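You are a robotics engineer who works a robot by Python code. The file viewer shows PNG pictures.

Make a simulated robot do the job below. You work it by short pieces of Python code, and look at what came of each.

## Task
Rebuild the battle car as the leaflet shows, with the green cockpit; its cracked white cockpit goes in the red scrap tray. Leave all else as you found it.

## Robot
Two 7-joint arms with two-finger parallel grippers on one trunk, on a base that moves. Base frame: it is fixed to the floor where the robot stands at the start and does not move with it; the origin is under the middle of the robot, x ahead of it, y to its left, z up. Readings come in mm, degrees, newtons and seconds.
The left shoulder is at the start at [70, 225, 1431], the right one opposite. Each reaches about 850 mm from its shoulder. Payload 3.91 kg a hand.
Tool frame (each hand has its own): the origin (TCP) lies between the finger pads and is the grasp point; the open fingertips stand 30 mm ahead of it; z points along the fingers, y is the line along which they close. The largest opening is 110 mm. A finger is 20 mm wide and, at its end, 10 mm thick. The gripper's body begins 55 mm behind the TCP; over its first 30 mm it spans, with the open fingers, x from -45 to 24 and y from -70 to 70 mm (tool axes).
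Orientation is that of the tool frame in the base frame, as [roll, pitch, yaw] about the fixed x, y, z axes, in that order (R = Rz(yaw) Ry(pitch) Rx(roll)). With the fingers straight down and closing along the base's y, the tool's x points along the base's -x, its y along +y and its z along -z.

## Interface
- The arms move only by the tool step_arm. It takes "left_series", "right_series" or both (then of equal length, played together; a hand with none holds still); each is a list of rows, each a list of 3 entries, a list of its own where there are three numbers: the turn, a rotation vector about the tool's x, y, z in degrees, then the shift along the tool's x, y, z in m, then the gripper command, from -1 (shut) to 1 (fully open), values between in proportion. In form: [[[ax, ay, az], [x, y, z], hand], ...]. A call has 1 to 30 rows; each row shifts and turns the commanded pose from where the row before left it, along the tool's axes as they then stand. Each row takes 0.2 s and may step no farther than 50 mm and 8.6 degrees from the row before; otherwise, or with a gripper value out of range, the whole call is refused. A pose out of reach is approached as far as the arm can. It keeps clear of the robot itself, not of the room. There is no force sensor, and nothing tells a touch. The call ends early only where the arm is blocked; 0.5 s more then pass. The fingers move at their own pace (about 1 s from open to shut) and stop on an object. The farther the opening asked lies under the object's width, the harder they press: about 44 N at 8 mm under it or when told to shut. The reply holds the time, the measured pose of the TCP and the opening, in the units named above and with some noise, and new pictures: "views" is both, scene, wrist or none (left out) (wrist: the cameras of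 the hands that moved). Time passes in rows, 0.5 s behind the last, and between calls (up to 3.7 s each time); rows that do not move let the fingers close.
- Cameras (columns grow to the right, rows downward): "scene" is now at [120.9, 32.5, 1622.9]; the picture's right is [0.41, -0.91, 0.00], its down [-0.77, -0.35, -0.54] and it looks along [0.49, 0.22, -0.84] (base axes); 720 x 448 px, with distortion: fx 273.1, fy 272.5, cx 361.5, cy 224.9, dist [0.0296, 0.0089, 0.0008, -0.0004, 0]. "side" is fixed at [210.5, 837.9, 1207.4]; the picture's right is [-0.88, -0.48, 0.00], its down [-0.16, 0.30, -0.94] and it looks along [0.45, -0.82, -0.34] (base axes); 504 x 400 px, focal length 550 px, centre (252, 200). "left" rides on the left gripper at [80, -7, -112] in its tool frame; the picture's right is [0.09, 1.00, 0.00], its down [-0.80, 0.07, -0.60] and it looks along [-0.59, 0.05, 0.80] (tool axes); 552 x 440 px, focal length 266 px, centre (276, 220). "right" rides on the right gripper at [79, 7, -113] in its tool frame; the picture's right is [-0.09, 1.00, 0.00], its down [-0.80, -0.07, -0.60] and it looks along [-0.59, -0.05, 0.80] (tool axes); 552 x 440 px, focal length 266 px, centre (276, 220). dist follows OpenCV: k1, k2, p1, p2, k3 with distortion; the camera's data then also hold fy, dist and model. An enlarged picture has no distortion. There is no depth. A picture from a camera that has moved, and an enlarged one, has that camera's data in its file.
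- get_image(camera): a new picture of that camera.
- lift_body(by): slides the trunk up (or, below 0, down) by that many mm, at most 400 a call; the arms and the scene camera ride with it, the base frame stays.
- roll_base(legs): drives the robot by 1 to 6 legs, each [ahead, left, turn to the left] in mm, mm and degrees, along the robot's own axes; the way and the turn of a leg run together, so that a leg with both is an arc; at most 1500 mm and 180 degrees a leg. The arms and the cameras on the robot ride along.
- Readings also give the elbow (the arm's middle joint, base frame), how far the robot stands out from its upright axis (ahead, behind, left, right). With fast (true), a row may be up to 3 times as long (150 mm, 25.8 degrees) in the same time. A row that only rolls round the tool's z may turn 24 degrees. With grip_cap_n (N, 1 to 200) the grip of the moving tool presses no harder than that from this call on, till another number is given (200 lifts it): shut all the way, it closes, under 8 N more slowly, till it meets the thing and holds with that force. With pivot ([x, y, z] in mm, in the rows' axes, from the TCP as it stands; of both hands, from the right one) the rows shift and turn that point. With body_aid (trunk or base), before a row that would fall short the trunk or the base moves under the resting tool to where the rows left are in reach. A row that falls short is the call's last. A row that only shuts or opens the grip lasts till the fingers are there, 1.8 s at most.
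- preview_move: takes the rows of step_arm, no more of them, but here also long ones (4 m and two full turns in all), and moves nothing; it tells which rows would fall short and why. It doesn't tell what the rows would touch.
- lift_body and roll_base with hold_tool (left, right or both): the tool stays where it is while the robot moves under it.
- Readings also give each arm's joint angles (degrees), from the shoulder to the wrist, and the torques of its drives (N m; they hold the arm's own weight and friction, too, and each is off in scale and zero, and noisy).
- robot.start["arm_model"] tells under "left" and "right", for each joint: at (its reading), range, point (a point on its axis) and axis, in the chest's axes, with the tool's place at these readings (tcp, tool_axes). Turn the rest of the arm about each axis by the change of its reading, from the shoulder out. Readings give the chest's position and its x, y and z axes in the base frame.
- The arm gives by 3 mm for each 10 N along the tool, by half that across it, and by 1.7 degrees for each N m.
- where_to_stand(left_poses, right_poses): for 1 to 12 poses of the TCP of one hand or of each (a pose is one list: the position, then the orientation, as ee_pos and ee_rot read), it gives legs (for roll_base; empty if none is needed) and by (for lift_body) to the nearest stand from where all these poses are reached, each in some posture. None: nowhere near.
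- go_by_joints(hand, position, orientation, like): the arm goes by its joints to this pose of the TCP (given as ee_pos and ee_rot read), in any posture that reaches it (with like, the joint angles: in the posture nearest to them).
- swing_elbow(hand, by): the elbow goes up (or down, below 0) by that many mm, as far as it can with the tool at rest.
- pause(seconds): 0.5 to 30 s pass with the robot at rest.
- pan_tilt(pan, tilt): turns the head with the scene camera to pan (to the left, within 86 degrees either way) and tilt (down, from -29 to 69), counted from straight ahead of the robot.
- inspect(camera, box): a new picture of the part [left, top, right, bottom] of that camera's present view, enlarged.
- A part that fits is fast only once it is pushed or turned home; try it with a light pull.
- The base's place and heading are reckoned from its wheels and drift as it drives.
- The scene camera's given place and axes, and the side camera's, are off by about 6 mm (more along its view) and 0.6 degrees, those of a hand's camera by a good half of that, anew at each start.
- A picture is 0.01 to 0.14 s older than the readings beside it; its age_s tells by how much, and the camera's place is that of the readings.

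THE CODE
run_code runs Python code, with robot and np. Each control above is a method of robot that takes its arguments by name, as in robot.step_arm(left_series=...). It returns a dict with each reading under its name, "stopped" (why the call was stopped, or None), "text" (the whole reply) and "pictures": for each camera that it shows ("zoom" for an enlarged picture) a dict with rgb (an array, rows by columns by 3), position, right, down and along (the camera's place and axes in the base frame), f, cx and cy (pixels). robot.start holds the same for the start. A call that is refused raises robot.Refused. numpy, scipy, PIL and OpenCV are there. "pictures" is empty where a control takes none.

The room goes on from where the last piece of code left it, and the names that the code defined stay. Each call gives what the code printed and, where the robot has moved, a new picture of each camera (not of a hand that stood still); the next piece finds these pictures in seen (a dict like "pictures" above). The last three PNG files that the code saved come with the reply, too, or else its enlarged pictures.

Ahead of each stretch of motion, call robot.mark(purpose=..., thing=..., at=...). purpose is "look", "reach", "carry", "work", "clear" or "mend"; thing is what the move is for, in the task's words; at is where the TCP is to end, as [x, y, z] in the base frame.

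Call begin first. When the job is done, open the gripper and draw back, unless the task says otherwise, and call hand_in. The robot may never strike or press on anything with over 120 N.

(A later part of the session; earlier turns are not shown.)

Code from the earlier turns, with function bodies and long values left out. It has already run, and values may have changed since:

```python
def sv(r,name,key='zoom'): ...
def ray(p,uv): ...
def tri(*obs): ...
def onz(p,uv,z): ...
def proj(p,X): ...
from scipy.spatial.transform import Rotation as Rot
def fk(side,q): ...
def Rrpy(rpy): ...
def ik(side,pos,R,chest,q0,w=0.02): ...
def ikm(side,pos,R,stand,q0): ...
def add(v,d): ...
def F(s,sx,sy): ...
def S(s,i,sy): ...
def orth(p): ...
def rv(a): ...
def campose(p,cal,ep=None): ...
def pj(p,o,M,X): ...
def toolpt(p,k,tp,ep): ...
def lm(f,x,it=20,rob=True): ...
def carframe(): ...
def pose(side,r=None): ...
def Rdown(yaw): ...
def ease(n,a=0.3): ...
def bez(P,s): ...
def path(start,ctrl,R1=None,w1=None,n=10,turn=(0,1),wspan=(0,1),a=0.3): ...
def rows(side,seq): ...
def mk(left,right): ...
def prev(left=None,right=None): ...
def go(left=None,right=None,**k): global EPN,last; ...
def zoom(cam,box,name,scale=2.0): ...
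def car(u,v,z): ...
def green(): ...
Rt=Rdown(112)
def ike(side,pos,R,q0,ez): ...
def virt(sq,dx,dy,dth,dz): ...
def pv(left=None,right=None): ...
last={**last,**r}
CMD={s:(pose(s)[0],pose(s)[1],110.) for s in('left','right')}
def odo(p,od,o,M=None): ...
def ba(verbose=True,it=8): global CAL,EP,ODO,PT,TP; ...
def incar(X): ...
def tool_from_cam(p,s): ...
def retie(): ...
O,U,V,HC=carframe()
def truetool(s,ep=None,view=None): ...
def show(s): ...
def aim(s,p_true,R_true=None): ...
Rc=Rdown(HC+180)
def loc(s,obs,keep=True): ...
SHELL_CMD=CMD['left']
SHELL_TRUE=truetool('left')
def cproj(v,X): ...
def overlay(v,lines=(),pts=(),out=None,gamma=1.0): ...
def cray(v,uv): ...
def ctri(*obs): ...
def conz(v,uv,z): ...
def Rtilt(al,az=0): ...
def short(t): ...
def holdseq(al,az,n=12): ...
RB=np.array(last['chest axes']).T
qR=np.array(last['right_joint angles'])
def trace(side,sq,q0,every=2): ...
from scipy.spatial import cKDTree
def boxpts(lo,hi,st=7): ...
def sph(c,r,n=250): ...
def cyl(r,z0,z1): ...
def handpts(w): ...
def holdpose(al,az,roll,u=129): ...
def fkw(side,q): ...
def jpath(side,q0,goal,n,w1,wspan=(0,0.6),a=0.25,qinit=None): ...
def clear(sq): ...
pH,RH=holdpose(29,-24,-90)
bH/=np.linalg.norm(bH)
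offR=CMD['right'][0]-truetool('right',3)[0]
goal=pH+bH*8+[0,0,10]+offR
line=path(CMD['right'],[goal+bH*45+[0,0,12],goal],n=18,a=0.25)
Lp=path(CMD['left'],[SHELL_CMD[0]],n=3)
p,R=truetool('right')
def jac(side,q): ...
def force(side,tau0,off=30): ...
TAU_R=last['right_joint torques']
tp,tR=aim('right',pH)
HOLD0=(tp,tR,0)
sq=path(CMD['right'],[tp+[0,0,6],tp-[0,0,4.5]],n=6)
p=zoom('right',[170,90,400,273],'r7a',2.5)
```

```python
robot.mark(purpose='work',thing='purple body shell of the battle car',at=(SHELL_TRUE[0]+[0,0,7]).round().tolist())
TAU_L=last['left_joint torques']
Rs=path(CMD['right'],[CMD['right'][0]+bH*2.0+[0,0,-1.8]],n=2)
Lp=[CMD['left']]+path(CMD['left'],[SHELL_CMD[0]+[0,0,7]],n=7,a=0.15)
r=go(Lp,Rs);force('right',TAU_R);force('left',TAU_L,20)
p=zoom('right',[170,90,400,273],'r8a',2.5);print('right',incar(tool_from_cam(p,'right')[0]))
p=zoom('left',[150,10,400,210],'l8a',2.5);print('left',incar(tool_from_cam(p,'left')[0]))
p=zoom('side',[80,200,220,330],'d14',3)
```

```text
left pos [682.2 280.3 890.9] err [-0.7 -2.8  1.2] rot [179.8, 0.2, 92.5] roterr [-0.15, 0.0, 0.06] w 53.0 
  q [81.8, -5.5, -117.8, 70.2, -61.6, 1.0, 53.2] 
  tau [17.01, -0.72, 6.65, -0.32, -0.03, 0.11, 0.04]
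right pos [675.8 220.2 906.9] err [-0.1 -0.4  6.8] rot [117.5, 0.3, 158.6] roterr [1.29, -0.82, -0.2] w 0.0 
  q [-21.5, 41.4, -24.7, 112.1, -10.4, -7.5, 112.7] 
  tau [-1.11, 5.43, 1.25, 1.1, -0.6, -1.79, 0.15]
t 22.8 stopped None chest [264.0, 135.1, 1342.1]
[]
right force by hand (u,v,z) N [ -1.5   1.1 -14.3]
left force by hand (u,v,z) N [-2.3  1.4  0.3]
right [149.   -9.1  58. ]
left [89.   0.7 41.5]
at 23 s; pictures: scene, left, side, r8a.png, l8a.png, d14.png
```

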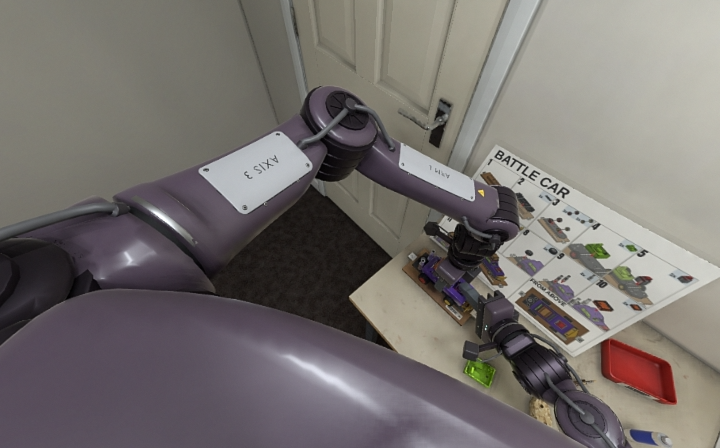

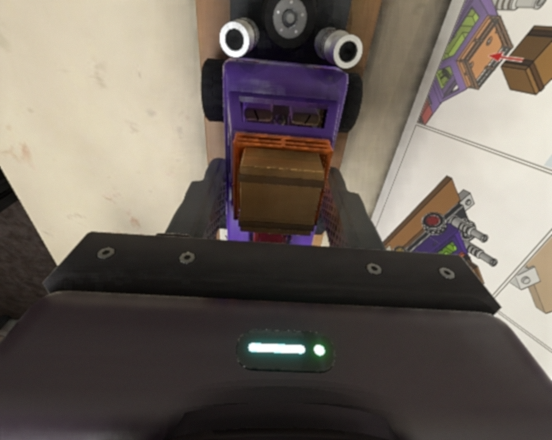

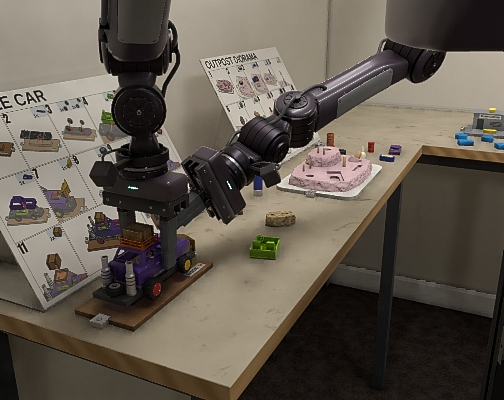

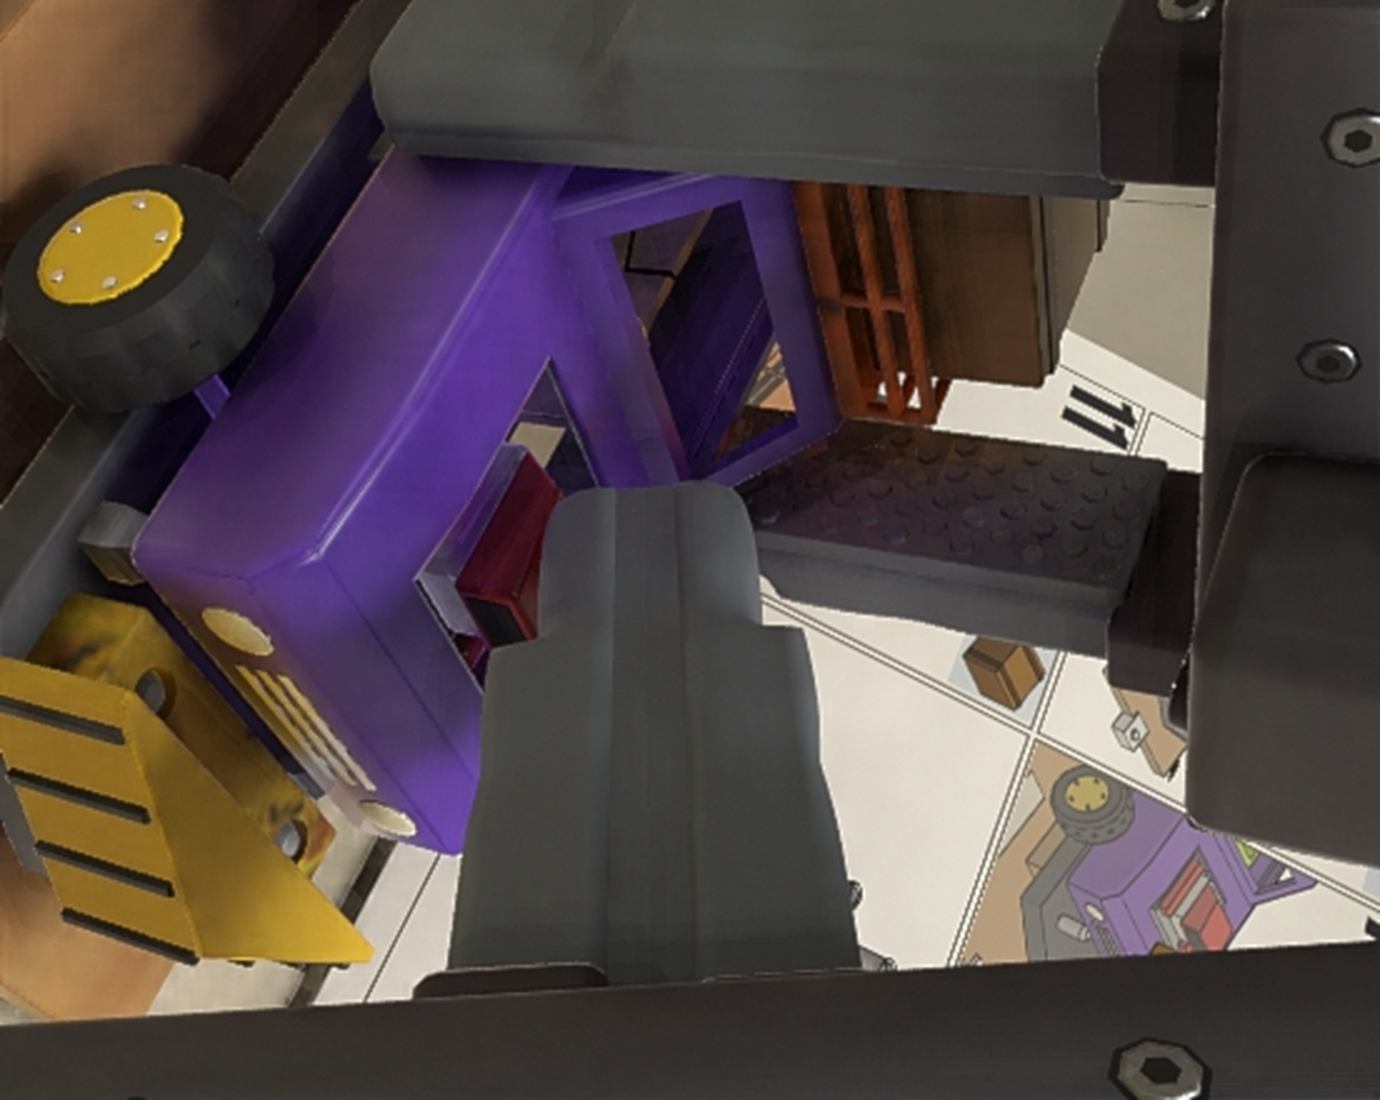

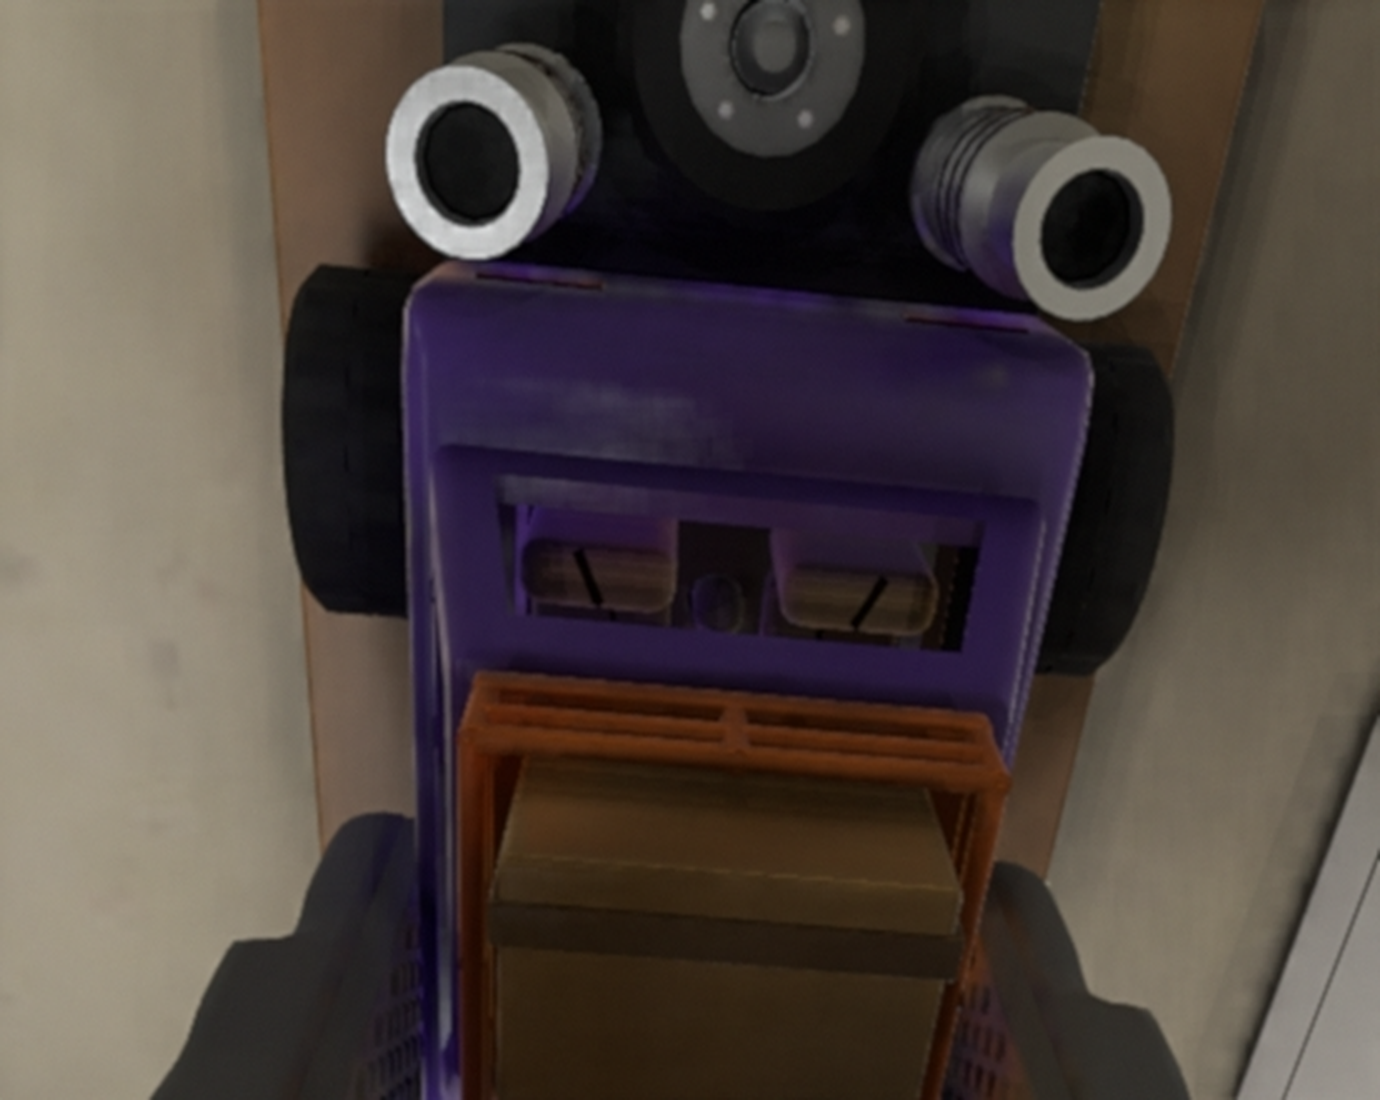

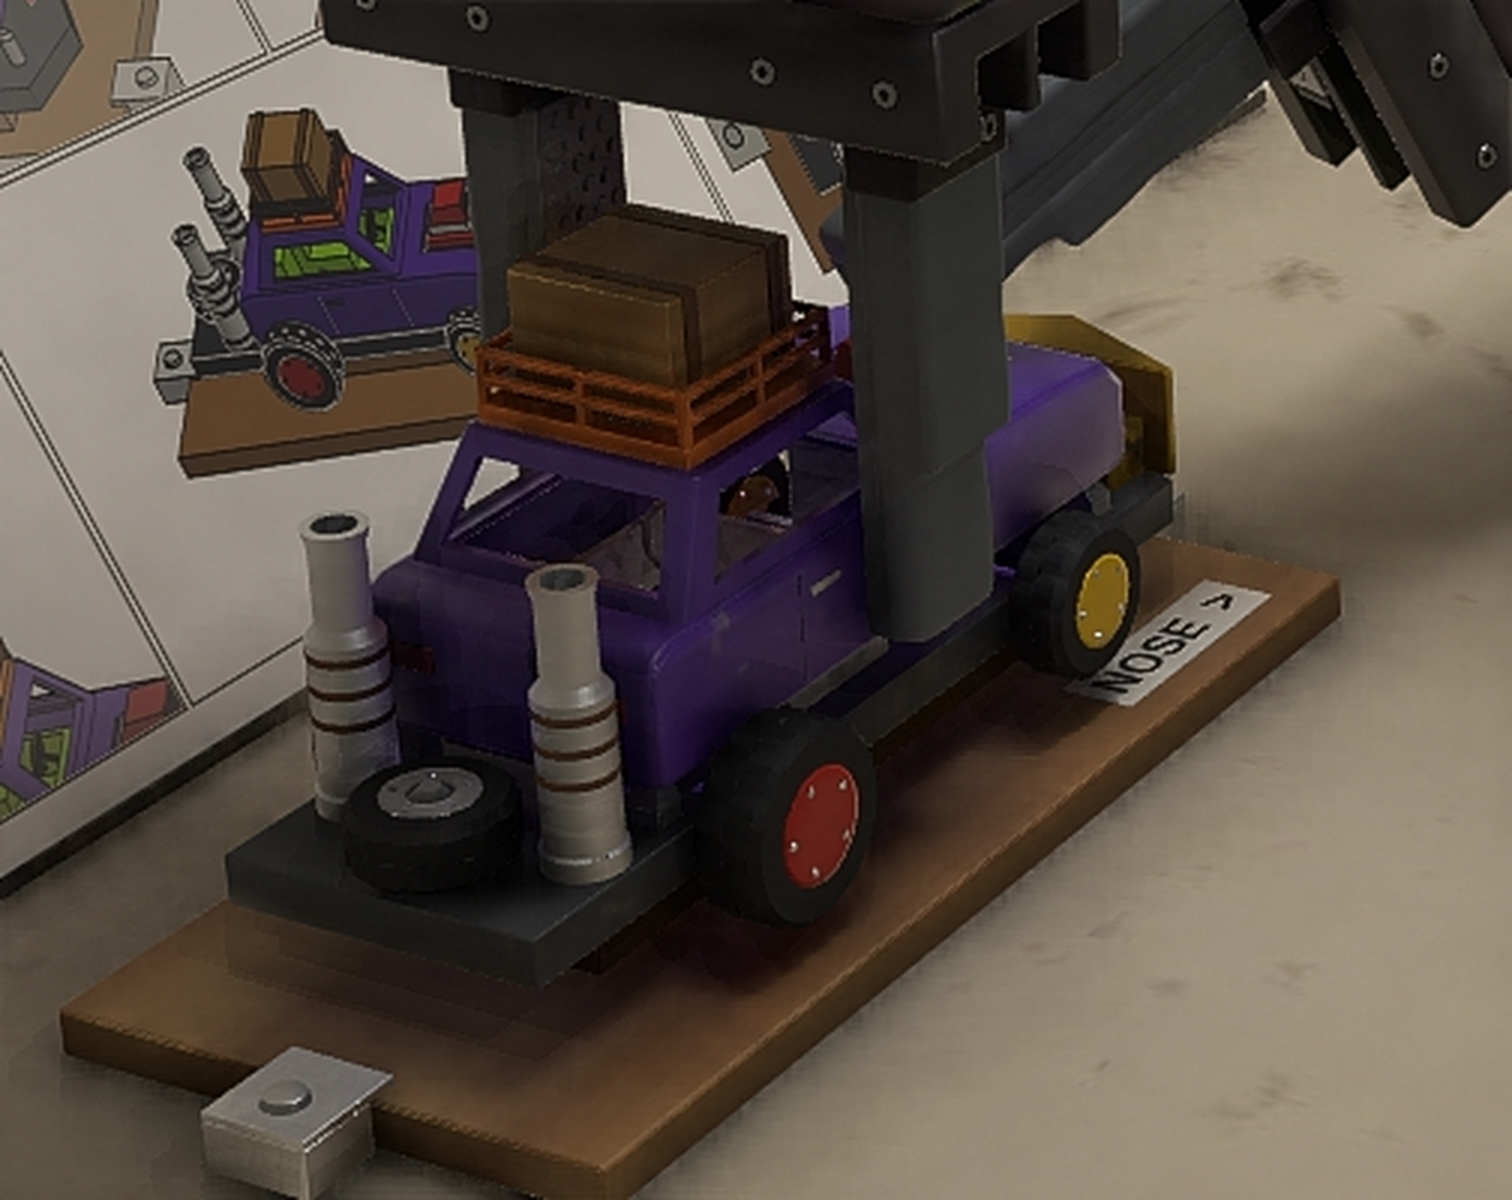

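```python
loc('left',{'d14':{S('left',0,1):(477,18),S('left',0,-1):(762,71),S('left',1,-1):(884,94)},'l8a':dict(exh_n=(468,162),exh_f=(1092,228),spare=(770,47))},keep=False)
CH=np.array(last['chest position']);RB=np.array(last['chest axes']).T
offL=SHELL_CMD[0]-SHELL_TRUE[0];print('offL',offL)
# left: wait, straight up, then back over the rear
L0=CMD['left'];base=SHELL_CMD[0]-V*0.6
up=base+[0,0,62];PARK=car(-140,0,118)+offL
Lp=[L0]*3+[(base+[0,0,z],L0[1],0) for z in(9,14,21,30,40,51,62)]
st=Lp[-1];tail=path(st,[up+[0,0,32],up-U*20+[0,0,26],PARK],n=11,a=0.25);Lp+=tail
# right: lift off, draw back, turn upright and come over the cockpit
R0=CMD['right'];a1=(HOLD0[0]+bH*2+[0,0,2],RH,0);a2=(HOLD0[0]+bH*12+[0,0,11],RH,0);a3=(HOLD0[0]+bH*32+[0,0,20],RH,0)
sv=CMD['right'];CMD['right']=a3
qa,_,_=ik('right',RB.T@(a3[0]-offR-CH),RB.T@RH,np.zeros(3),np.array(last['right_joint angles']),w=0.05)
goal=car(76,0,92)+offR
sq,q1=jpath('right',qa,(goal,Rc),23,56,wspan=(0.3,0.9),a=0.2,qinit=[5,0,-25,95,0,-100,130]);print(q1.round(0))
line=path(a3,[car(290,-45,80)+offR,car(230,-20,100)+offR,goal],n=23,a=0.2)
CMD['right']=sv
Rs=[a1,a2,a3]+[(b[0],a[1],a[2]) for a,b in zip(sq,line)]
shell_t=(np.array([car(*x) for x in np.vstack([boxpts([30,-27,0],[156,27,23],6),boxpts([45,-22,22],[100,22,41],6),boxpts([52,-19,41],[87,19,65],6)])])-SHELL_TRUE[0])@SHELL_TRUE[1]
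LP=np.vstack([handpts(53),shell_t])
chassis=cKDTree(np.array([car(*x) for x in np.vstack([boxpts([0,-27,-8],[180,27,0],4),boxpts([14,-26,0],[27,26,44],4),boxpts([112,-12,0],[140,12,36],4),boxpts([156,-27,0],[180,27,20],4),boxpts([38,-21,0],[93,21,25],4)])]))
def clear2(Lp,Rs,LP=LP):
    n=max(len(Lp),len(Rs))
    for i in range(n):
        l=Lp[min(i,len(Lp)-1)];r_=Rs[min(i,len(Rs)-1)]
        WL=LP@l[1].T+l[0]-offL;WR=handpts(r_[2])@r_[1].T+r_[0]-offR
        print(i+1,'L',incar(l[0]-offL).round(0),'R tip',incar(r_[0]-offR+r_[1][:,2]*30).round(0),'gap',round(cKDTree(WL).query(WR)[0].min()),'R-car',round(chassis.query(WR)[0].min()),'low',round(WR[:,2].min()))
clear2(Lp,Rs)
prev(Lp,Rs)
print(pv([Lp[-1]]*30,Rs+[(car(70,0,30),Rc,56),(car(75,0,110),Rc,42),(np.array([861,-105,950.]),Rt,42),(np.array([861,-105,850.]),Rt,42)]))
```

```text
offset [-0.95, -0.37, -0.58, 0.11, -0.12, 0.04] res [(('S', 0, 1), [-1.0, -1.0]), (('S', 0, -1), [-1.0, 0.0]), (('S', 1, -1), [-1.0, 1.0]), ('exh_n', [1.0, 1.0]), ('exh_f', [-0.0, -1.0]), ('spare', [1.0, -0.0])]
left TCP in car frame [89.33, -0.24, 40.93] tilt (about u, v, z) [0.3, -0.06, -0.2] world [682.5 280.3 890.6]
offL [ 0.2  3.3 -0.2]
[  10.   -1.  -30.   97.   17. -107.  129.]
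1 L [90.  0. 40.] R tip [127.   0.  45.] gap 6 R-car 1 low 881
2 L [90.  0. 40.] R tip [137.  -4.  54.] gap 15 R-car 9 low 890
3 L [90.  0. 40.] R tip [155. -12.  63.] gap 24 R-car 26 low 899
4 L [90. -1. 42.] R tip [156. -12.  63.] gap 22 R-car 27 low 900
5 L [90. -1. 47.] R tip [161. -12.  62.] gap 17 R-car 30 low 901
6 L [90. -1. 54.] R tip [168. -13.  62.] gap 15 R-car 33 low 903
7 L [90. -1. 63.] R tip [178. -13.  62.] gap 19 R-car 33 low 903
8 L [90. -1. 73.] R tip [192. -14.  61.] gap 26 R-car 35 low 903
9 L [90. -1. 84.] R tip [206. -15.  62.] gap 38 R-car 41 low 904
10 L [90. -1. 95.] R tip [219. -15.  64.] gap 51 R-car 51 low 906
11 L [ 90.  -1. 101.] R tip [214. -10.  68.] gap 46 R-car 51 low 910
12 L [ 82.  -1. 114.] R tip [204.  -7.  69.] gap 43 R-car 45 low 909
13 L [ 56.  -1. 120.] R tip [194.  -5.  69.] gap 58 R-car 41 low 908
14 L [ 26.  -0. 121.] R tip [184.  -3.  69.] gap 77 R-car 38 low 907
15 L [ -3.  -0. 121.] R tip [173.  -1.  68.] gap 92 R-car 37 low 906
16 L [-33.  -0. 120.] R tip [163.  -0.  68.] gap 96 R-car 30 low 905
17 L [-62.  -0. 119.] R tip [152.   1.  67.] gap 99 R-car 24 low 905
18 L [-92.  -0. 119.] R tip [141.   1.  66.] gap 103 R-car 23 low 904
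19 L [-119.   -0.  118.] R tip [130.   2.  66.] gap 109 R-car 23 low 904
20 L [-135.   -0.  118.] R tip [119.   2.  65.] gap 106 R-car 23 low 905
21 L [-140.    0.  118.] R tip [107.   1.  64.] gap 95 R-car 25 low 906
22 L [-140.    0.  118.] R tip [96.  1. 63.] gap 81 R-car 28 low 908
23 L [-140.    0.  118.] R tip [87.  1. 63.] gap 69 R-car 32 low 909
24 L [-140.    0.  118.] R tip [81.  0. 62.] gap 62 R-car 36 low 911
25 L [-140.    0.  118.] R tip [77.  0. 62.] gap 57 R-car 37 low 911
26 L [-140.    0.  118.] R tip [76. -0. 62.] gap 55 R-car 38 low 912
left_series 26 max step 29.510190046608834 0.0
right_series 26 max step 21.93171219946128 5.363974276277391
every row is in reach
every row is in reach
at 23 s; pictures: scene, side
```

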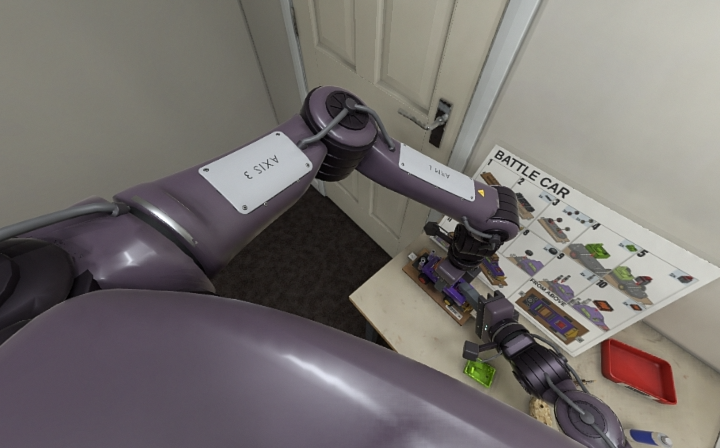

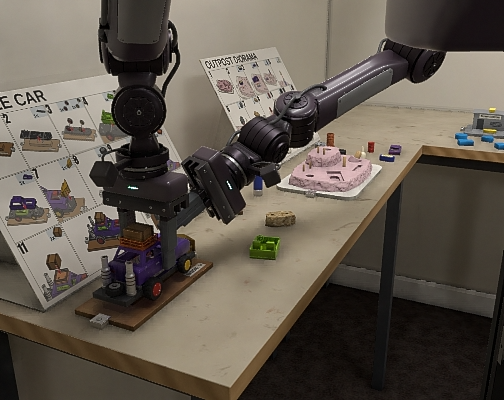

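```python
Lp1=[L0]*3+[(base+[0,0,z],L0[1],0) for z in(9,14,22,32,44,56,65,69)]
Rs1=Rs[:10]+[(Rs[9][0]+[0,0,2],Rs[10][1],Rs[10][2])]
robot.mark(purpose='carry',thing='purple body shell of the battle car',at=(Lp1[-1][0]-offL).round().tolist())
r=go(Lp1,Rs1)
p=zoom('side',[80,180,220,330],'d15',3)
p=zoom('left',[150,10,400,210],'l9a',2.5)
```

```text
left pos [681.4 280.7 951.9] err [-0.9 -2.4  0.2] rot [179.8, 0.2, 92.5] roterr [-0.15, 0.0, 0.06] w 53.0 
  q [89.1, -2.3, -113.1, 78.8, -66.8, 3.3, 57.2] 
  tau [16.35, -0.52, 7.03, -1.1, 0.04, 0.21, 0.0]
right pos [658.6 134.4 935.5] err [-0.5 -1.8  1.1] rot [132.8, -0.7, 131.5] roterr [0.28, -0.11, 0.01] w 0.0 
  q [-41.8, 40.9, -17.1, 131.5, 9.3, -35.5, 115.2] 
  tau [0.56, 2.84, 2.59, 7.64, 0.44, 0.69, 0.09]
t 25.4 stopped None chest [264.6, 135.6, 1341.9]
[]
at 25 s; pictures: scene, right, left, side, d15.png, l9a.png
```

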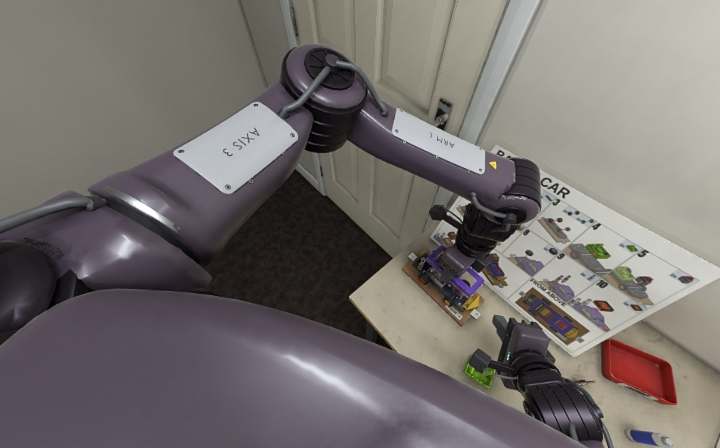

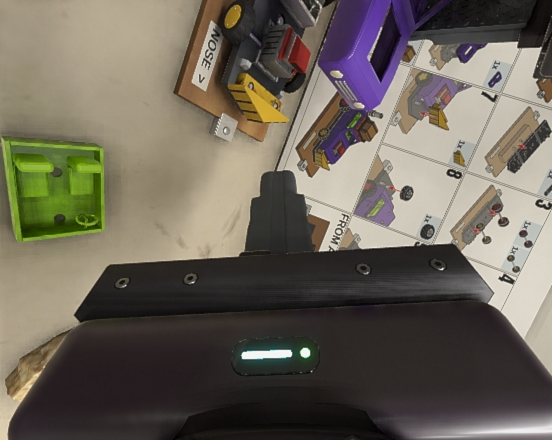

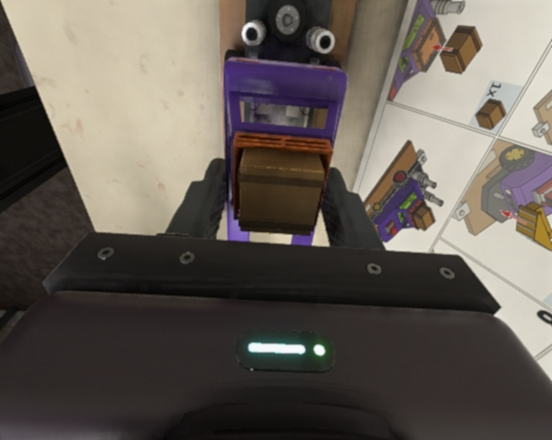

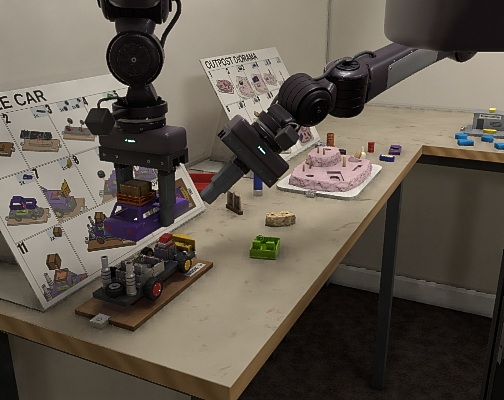

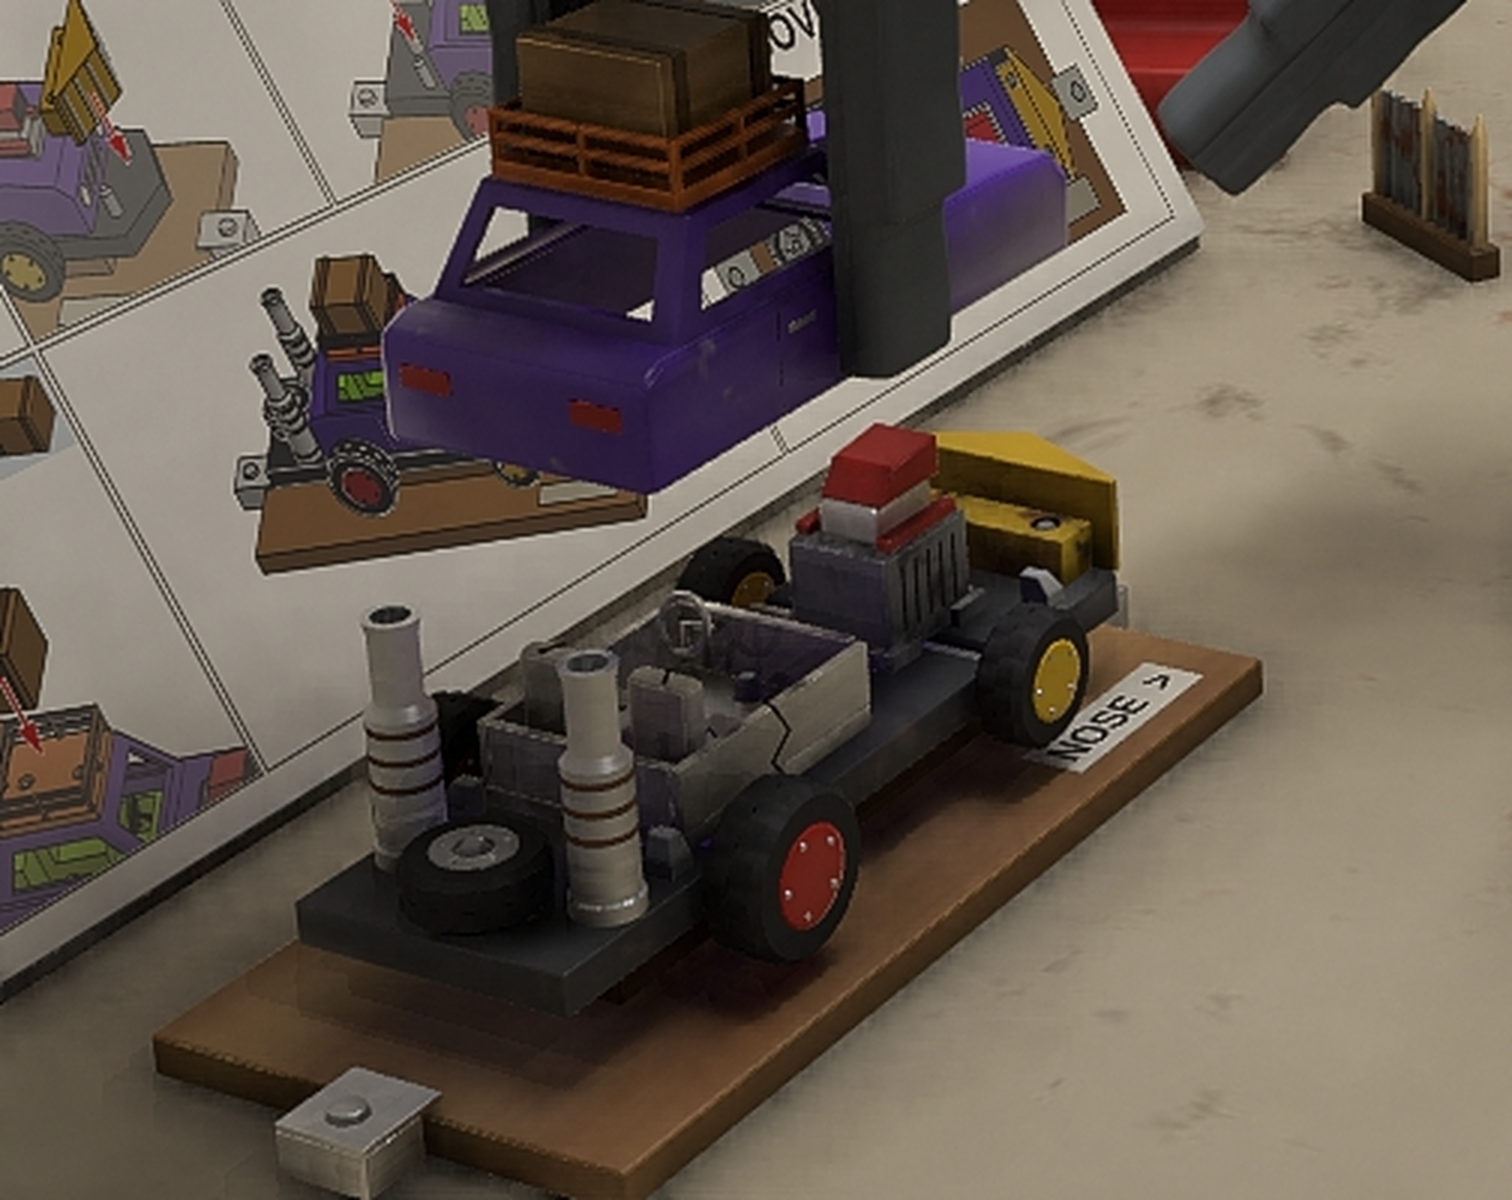

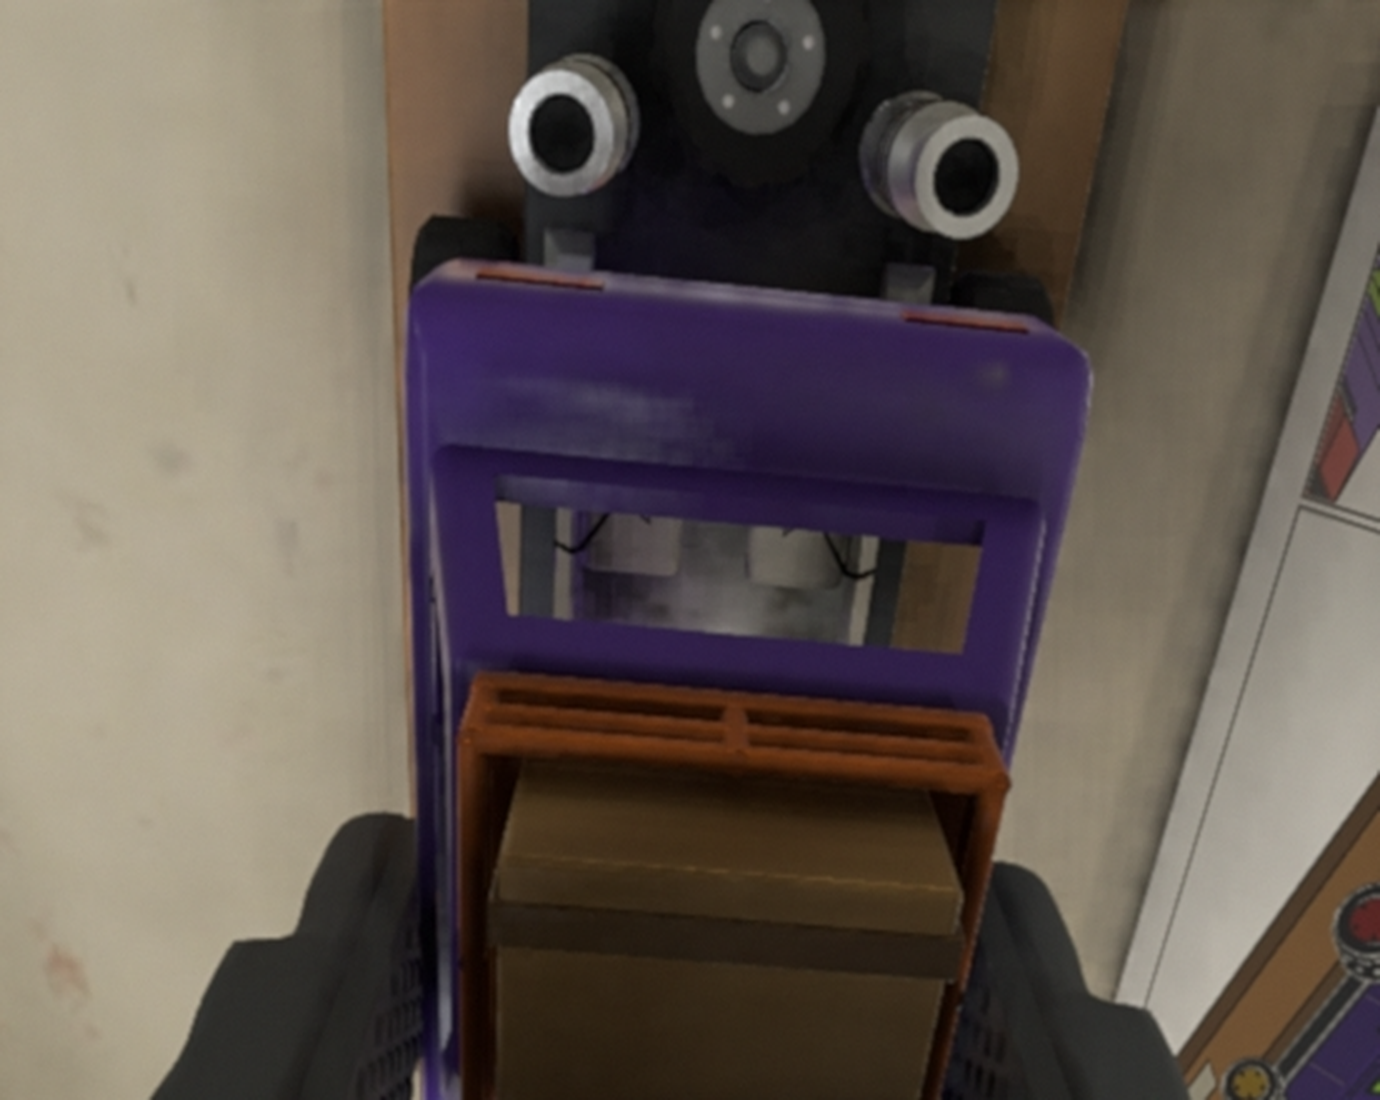

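```python
print('white front near top',incar(conz('d15',(866,646),O[2]+15.6)),'rear far top',incar(conz('d15',(478,720),O[2]+15.6)))
LIFT_CMD=CMD['left']
Lp=path(CMD['left'],[CMD['left'][0]-U*40+[0,0,8],PARK],n=12,a=0.3)
CH=np.array(last['chest position']);RB=np.array(last['chest axes']).T
goal=car(79,0,88)+offR
sq,q1=jpath('right',np.array(last['right_joint angles']),(goal,Rc),18,54,wspan=(0.1,0.7),a=0.25,qinit=[5,0,-25,95,0,-100,130]);print(q1.round(0))
line=path(CMD['right'],[car(170,-10,100)+offR,goal],n=18,a=0.25)
Rs=[(b[0],a[1],a[2]) for a,b in zip(sq,line)]
clear2(Lp,Rs);prev(Lp,Rs)
print(pv([Lp[-1]]*22,Rs+[(car(70,0,30),Rc,56),(car(75,0,110),Rc,42),(np.array([861,-105,950.]),Rt,42),(np.array([861,-105,850.]),Rt,42)]))
```

```text
white front near top [ 93.4 -21.2  15.6] rear far top [41.3 21.7 15.6]
[  10.   -0.  -30.   97.   17. -106.  128.]
1 L [ 86.  -1. 103.] R tip [220. -14.  65.] gap 55 R-car 52 low 907
2 L [ 75.  -1. 105.] R tip [217. -13.  65.] gap 64 R-car 50 low 907
3 L [ 56.  -1. 107.] R tip [212. -11.  66.] gap 77 R-car 48 low 908
4 L [ 30.  -0. 109.] R tip [205.  -8.  67.] gap 96 R-car 44 low 908
5 L [  2.  -0. 111.] R tip [195.  -6.  67.] gap 113 R-car 40 low 907
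6 L [-25.  -0. 113.] R tip [186.  -3.  67.] gap 122 R-car 37 low 906
7 L [-52.  -0. 114.] R tip [175.  -2.  67.] gap 122 R-car 36 low 905
8 L [-79.  -0. 115.] R tip [165.  -0.  67.] gap 124 R-car 30 low 904
9 L [-106.   -0.  117.] R tip [154.   0.  66.] gap 128 R-car 25 low 904
10 L [-125.   -0.  117.] R tip [144.   1.  65.] gap 128 R-car 23 low 903
11 L [-136.   -0.  118.] R tip [133.   1.  64.] gap 122 R-car 23 low 903
12 L [-140.    0.  118.] R tip [121.   1.  63.] gap 110 R-car 24 low 904
13 L [-140.    0.  118.] R tip [110.   1.  62.] gap 96 R-car 25 low 905
14 L [-140.    0.  118.] R tip [99.  1. 61.] gap 82 R-car 26 low 906
15 L [-140.    0.  118.] R tip [90.  0. 59.] gap 72 R-car 29 low 907
16 L [-140.    0.  118.] R tip [84.  0. 59.] gap 65 R-car 32 low 907
17 L [-140.    0.  118.] R tip [80.  0. 58.] gap 60 R-car 34 low 908
18 L [-140.    0.  118.] R tip [79. -0. 58.] gap 58 R-car 34 low 908
left_series 18 max step 27.298822168594644 0.0
right_series 18 max step 11.805600631313467 5.3956568361343
every row is in reach
every row is in reach
at 25 s; pictures: scene, side
```

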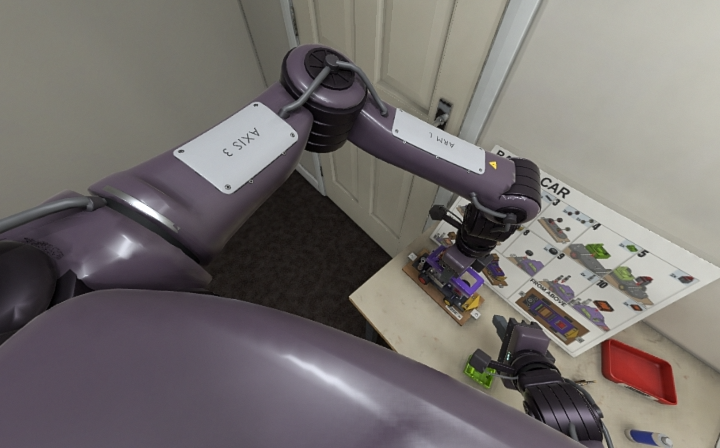

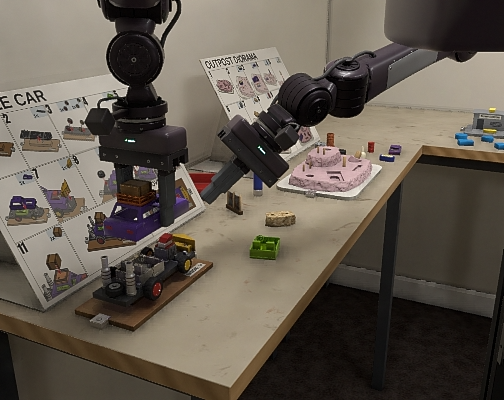

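```python
robot.mark(purpose='reach',thing='cracked white cockpit',at=(goal-offR).round().tolist())
r=go(Lp,Rs)
p=zoom('right',[180,0,380,160],'r10a',2.5)
p=zoom('right',[180,110,380,270],'r10b',2.5)
p=zoom('side',[70,150,230,340],'d16',3)
```

```text
left pos [670.2 511.1 967.8] err [-1.4 -1.6  0.3] rot [179.8, 0.2, 92.5] roterr [-0.15, 0.0, 0.06] w 53.0 
  q [95.3, 24.4, -119.7, 81.0, -63.1, 8.8, 32.6] 
  tau [18.82, 0.33, 6.8, -1.57, 0.07, 0.06, 0.0]
right pos [682.6 292.1 938.7] err [-0.2 -1.3  1.5] rot [179.8, 0.0, 93.1] roterr [0.01, -0.2, 0.29] w 54.3 
  q [19.4, 7.5, -47.7, 94.0, 59.1, -112.1, 102.2] 
  tau [10.3, -3.82, 2.91, 6.93, 0.01, 0.04, -0.03]
t 29.9 stopped None chest [266.2, 139.9, 1341.0]
[]
at 30 s; pictures: scene, right, left, side, r10a.png, r10b.png, d16.png
```

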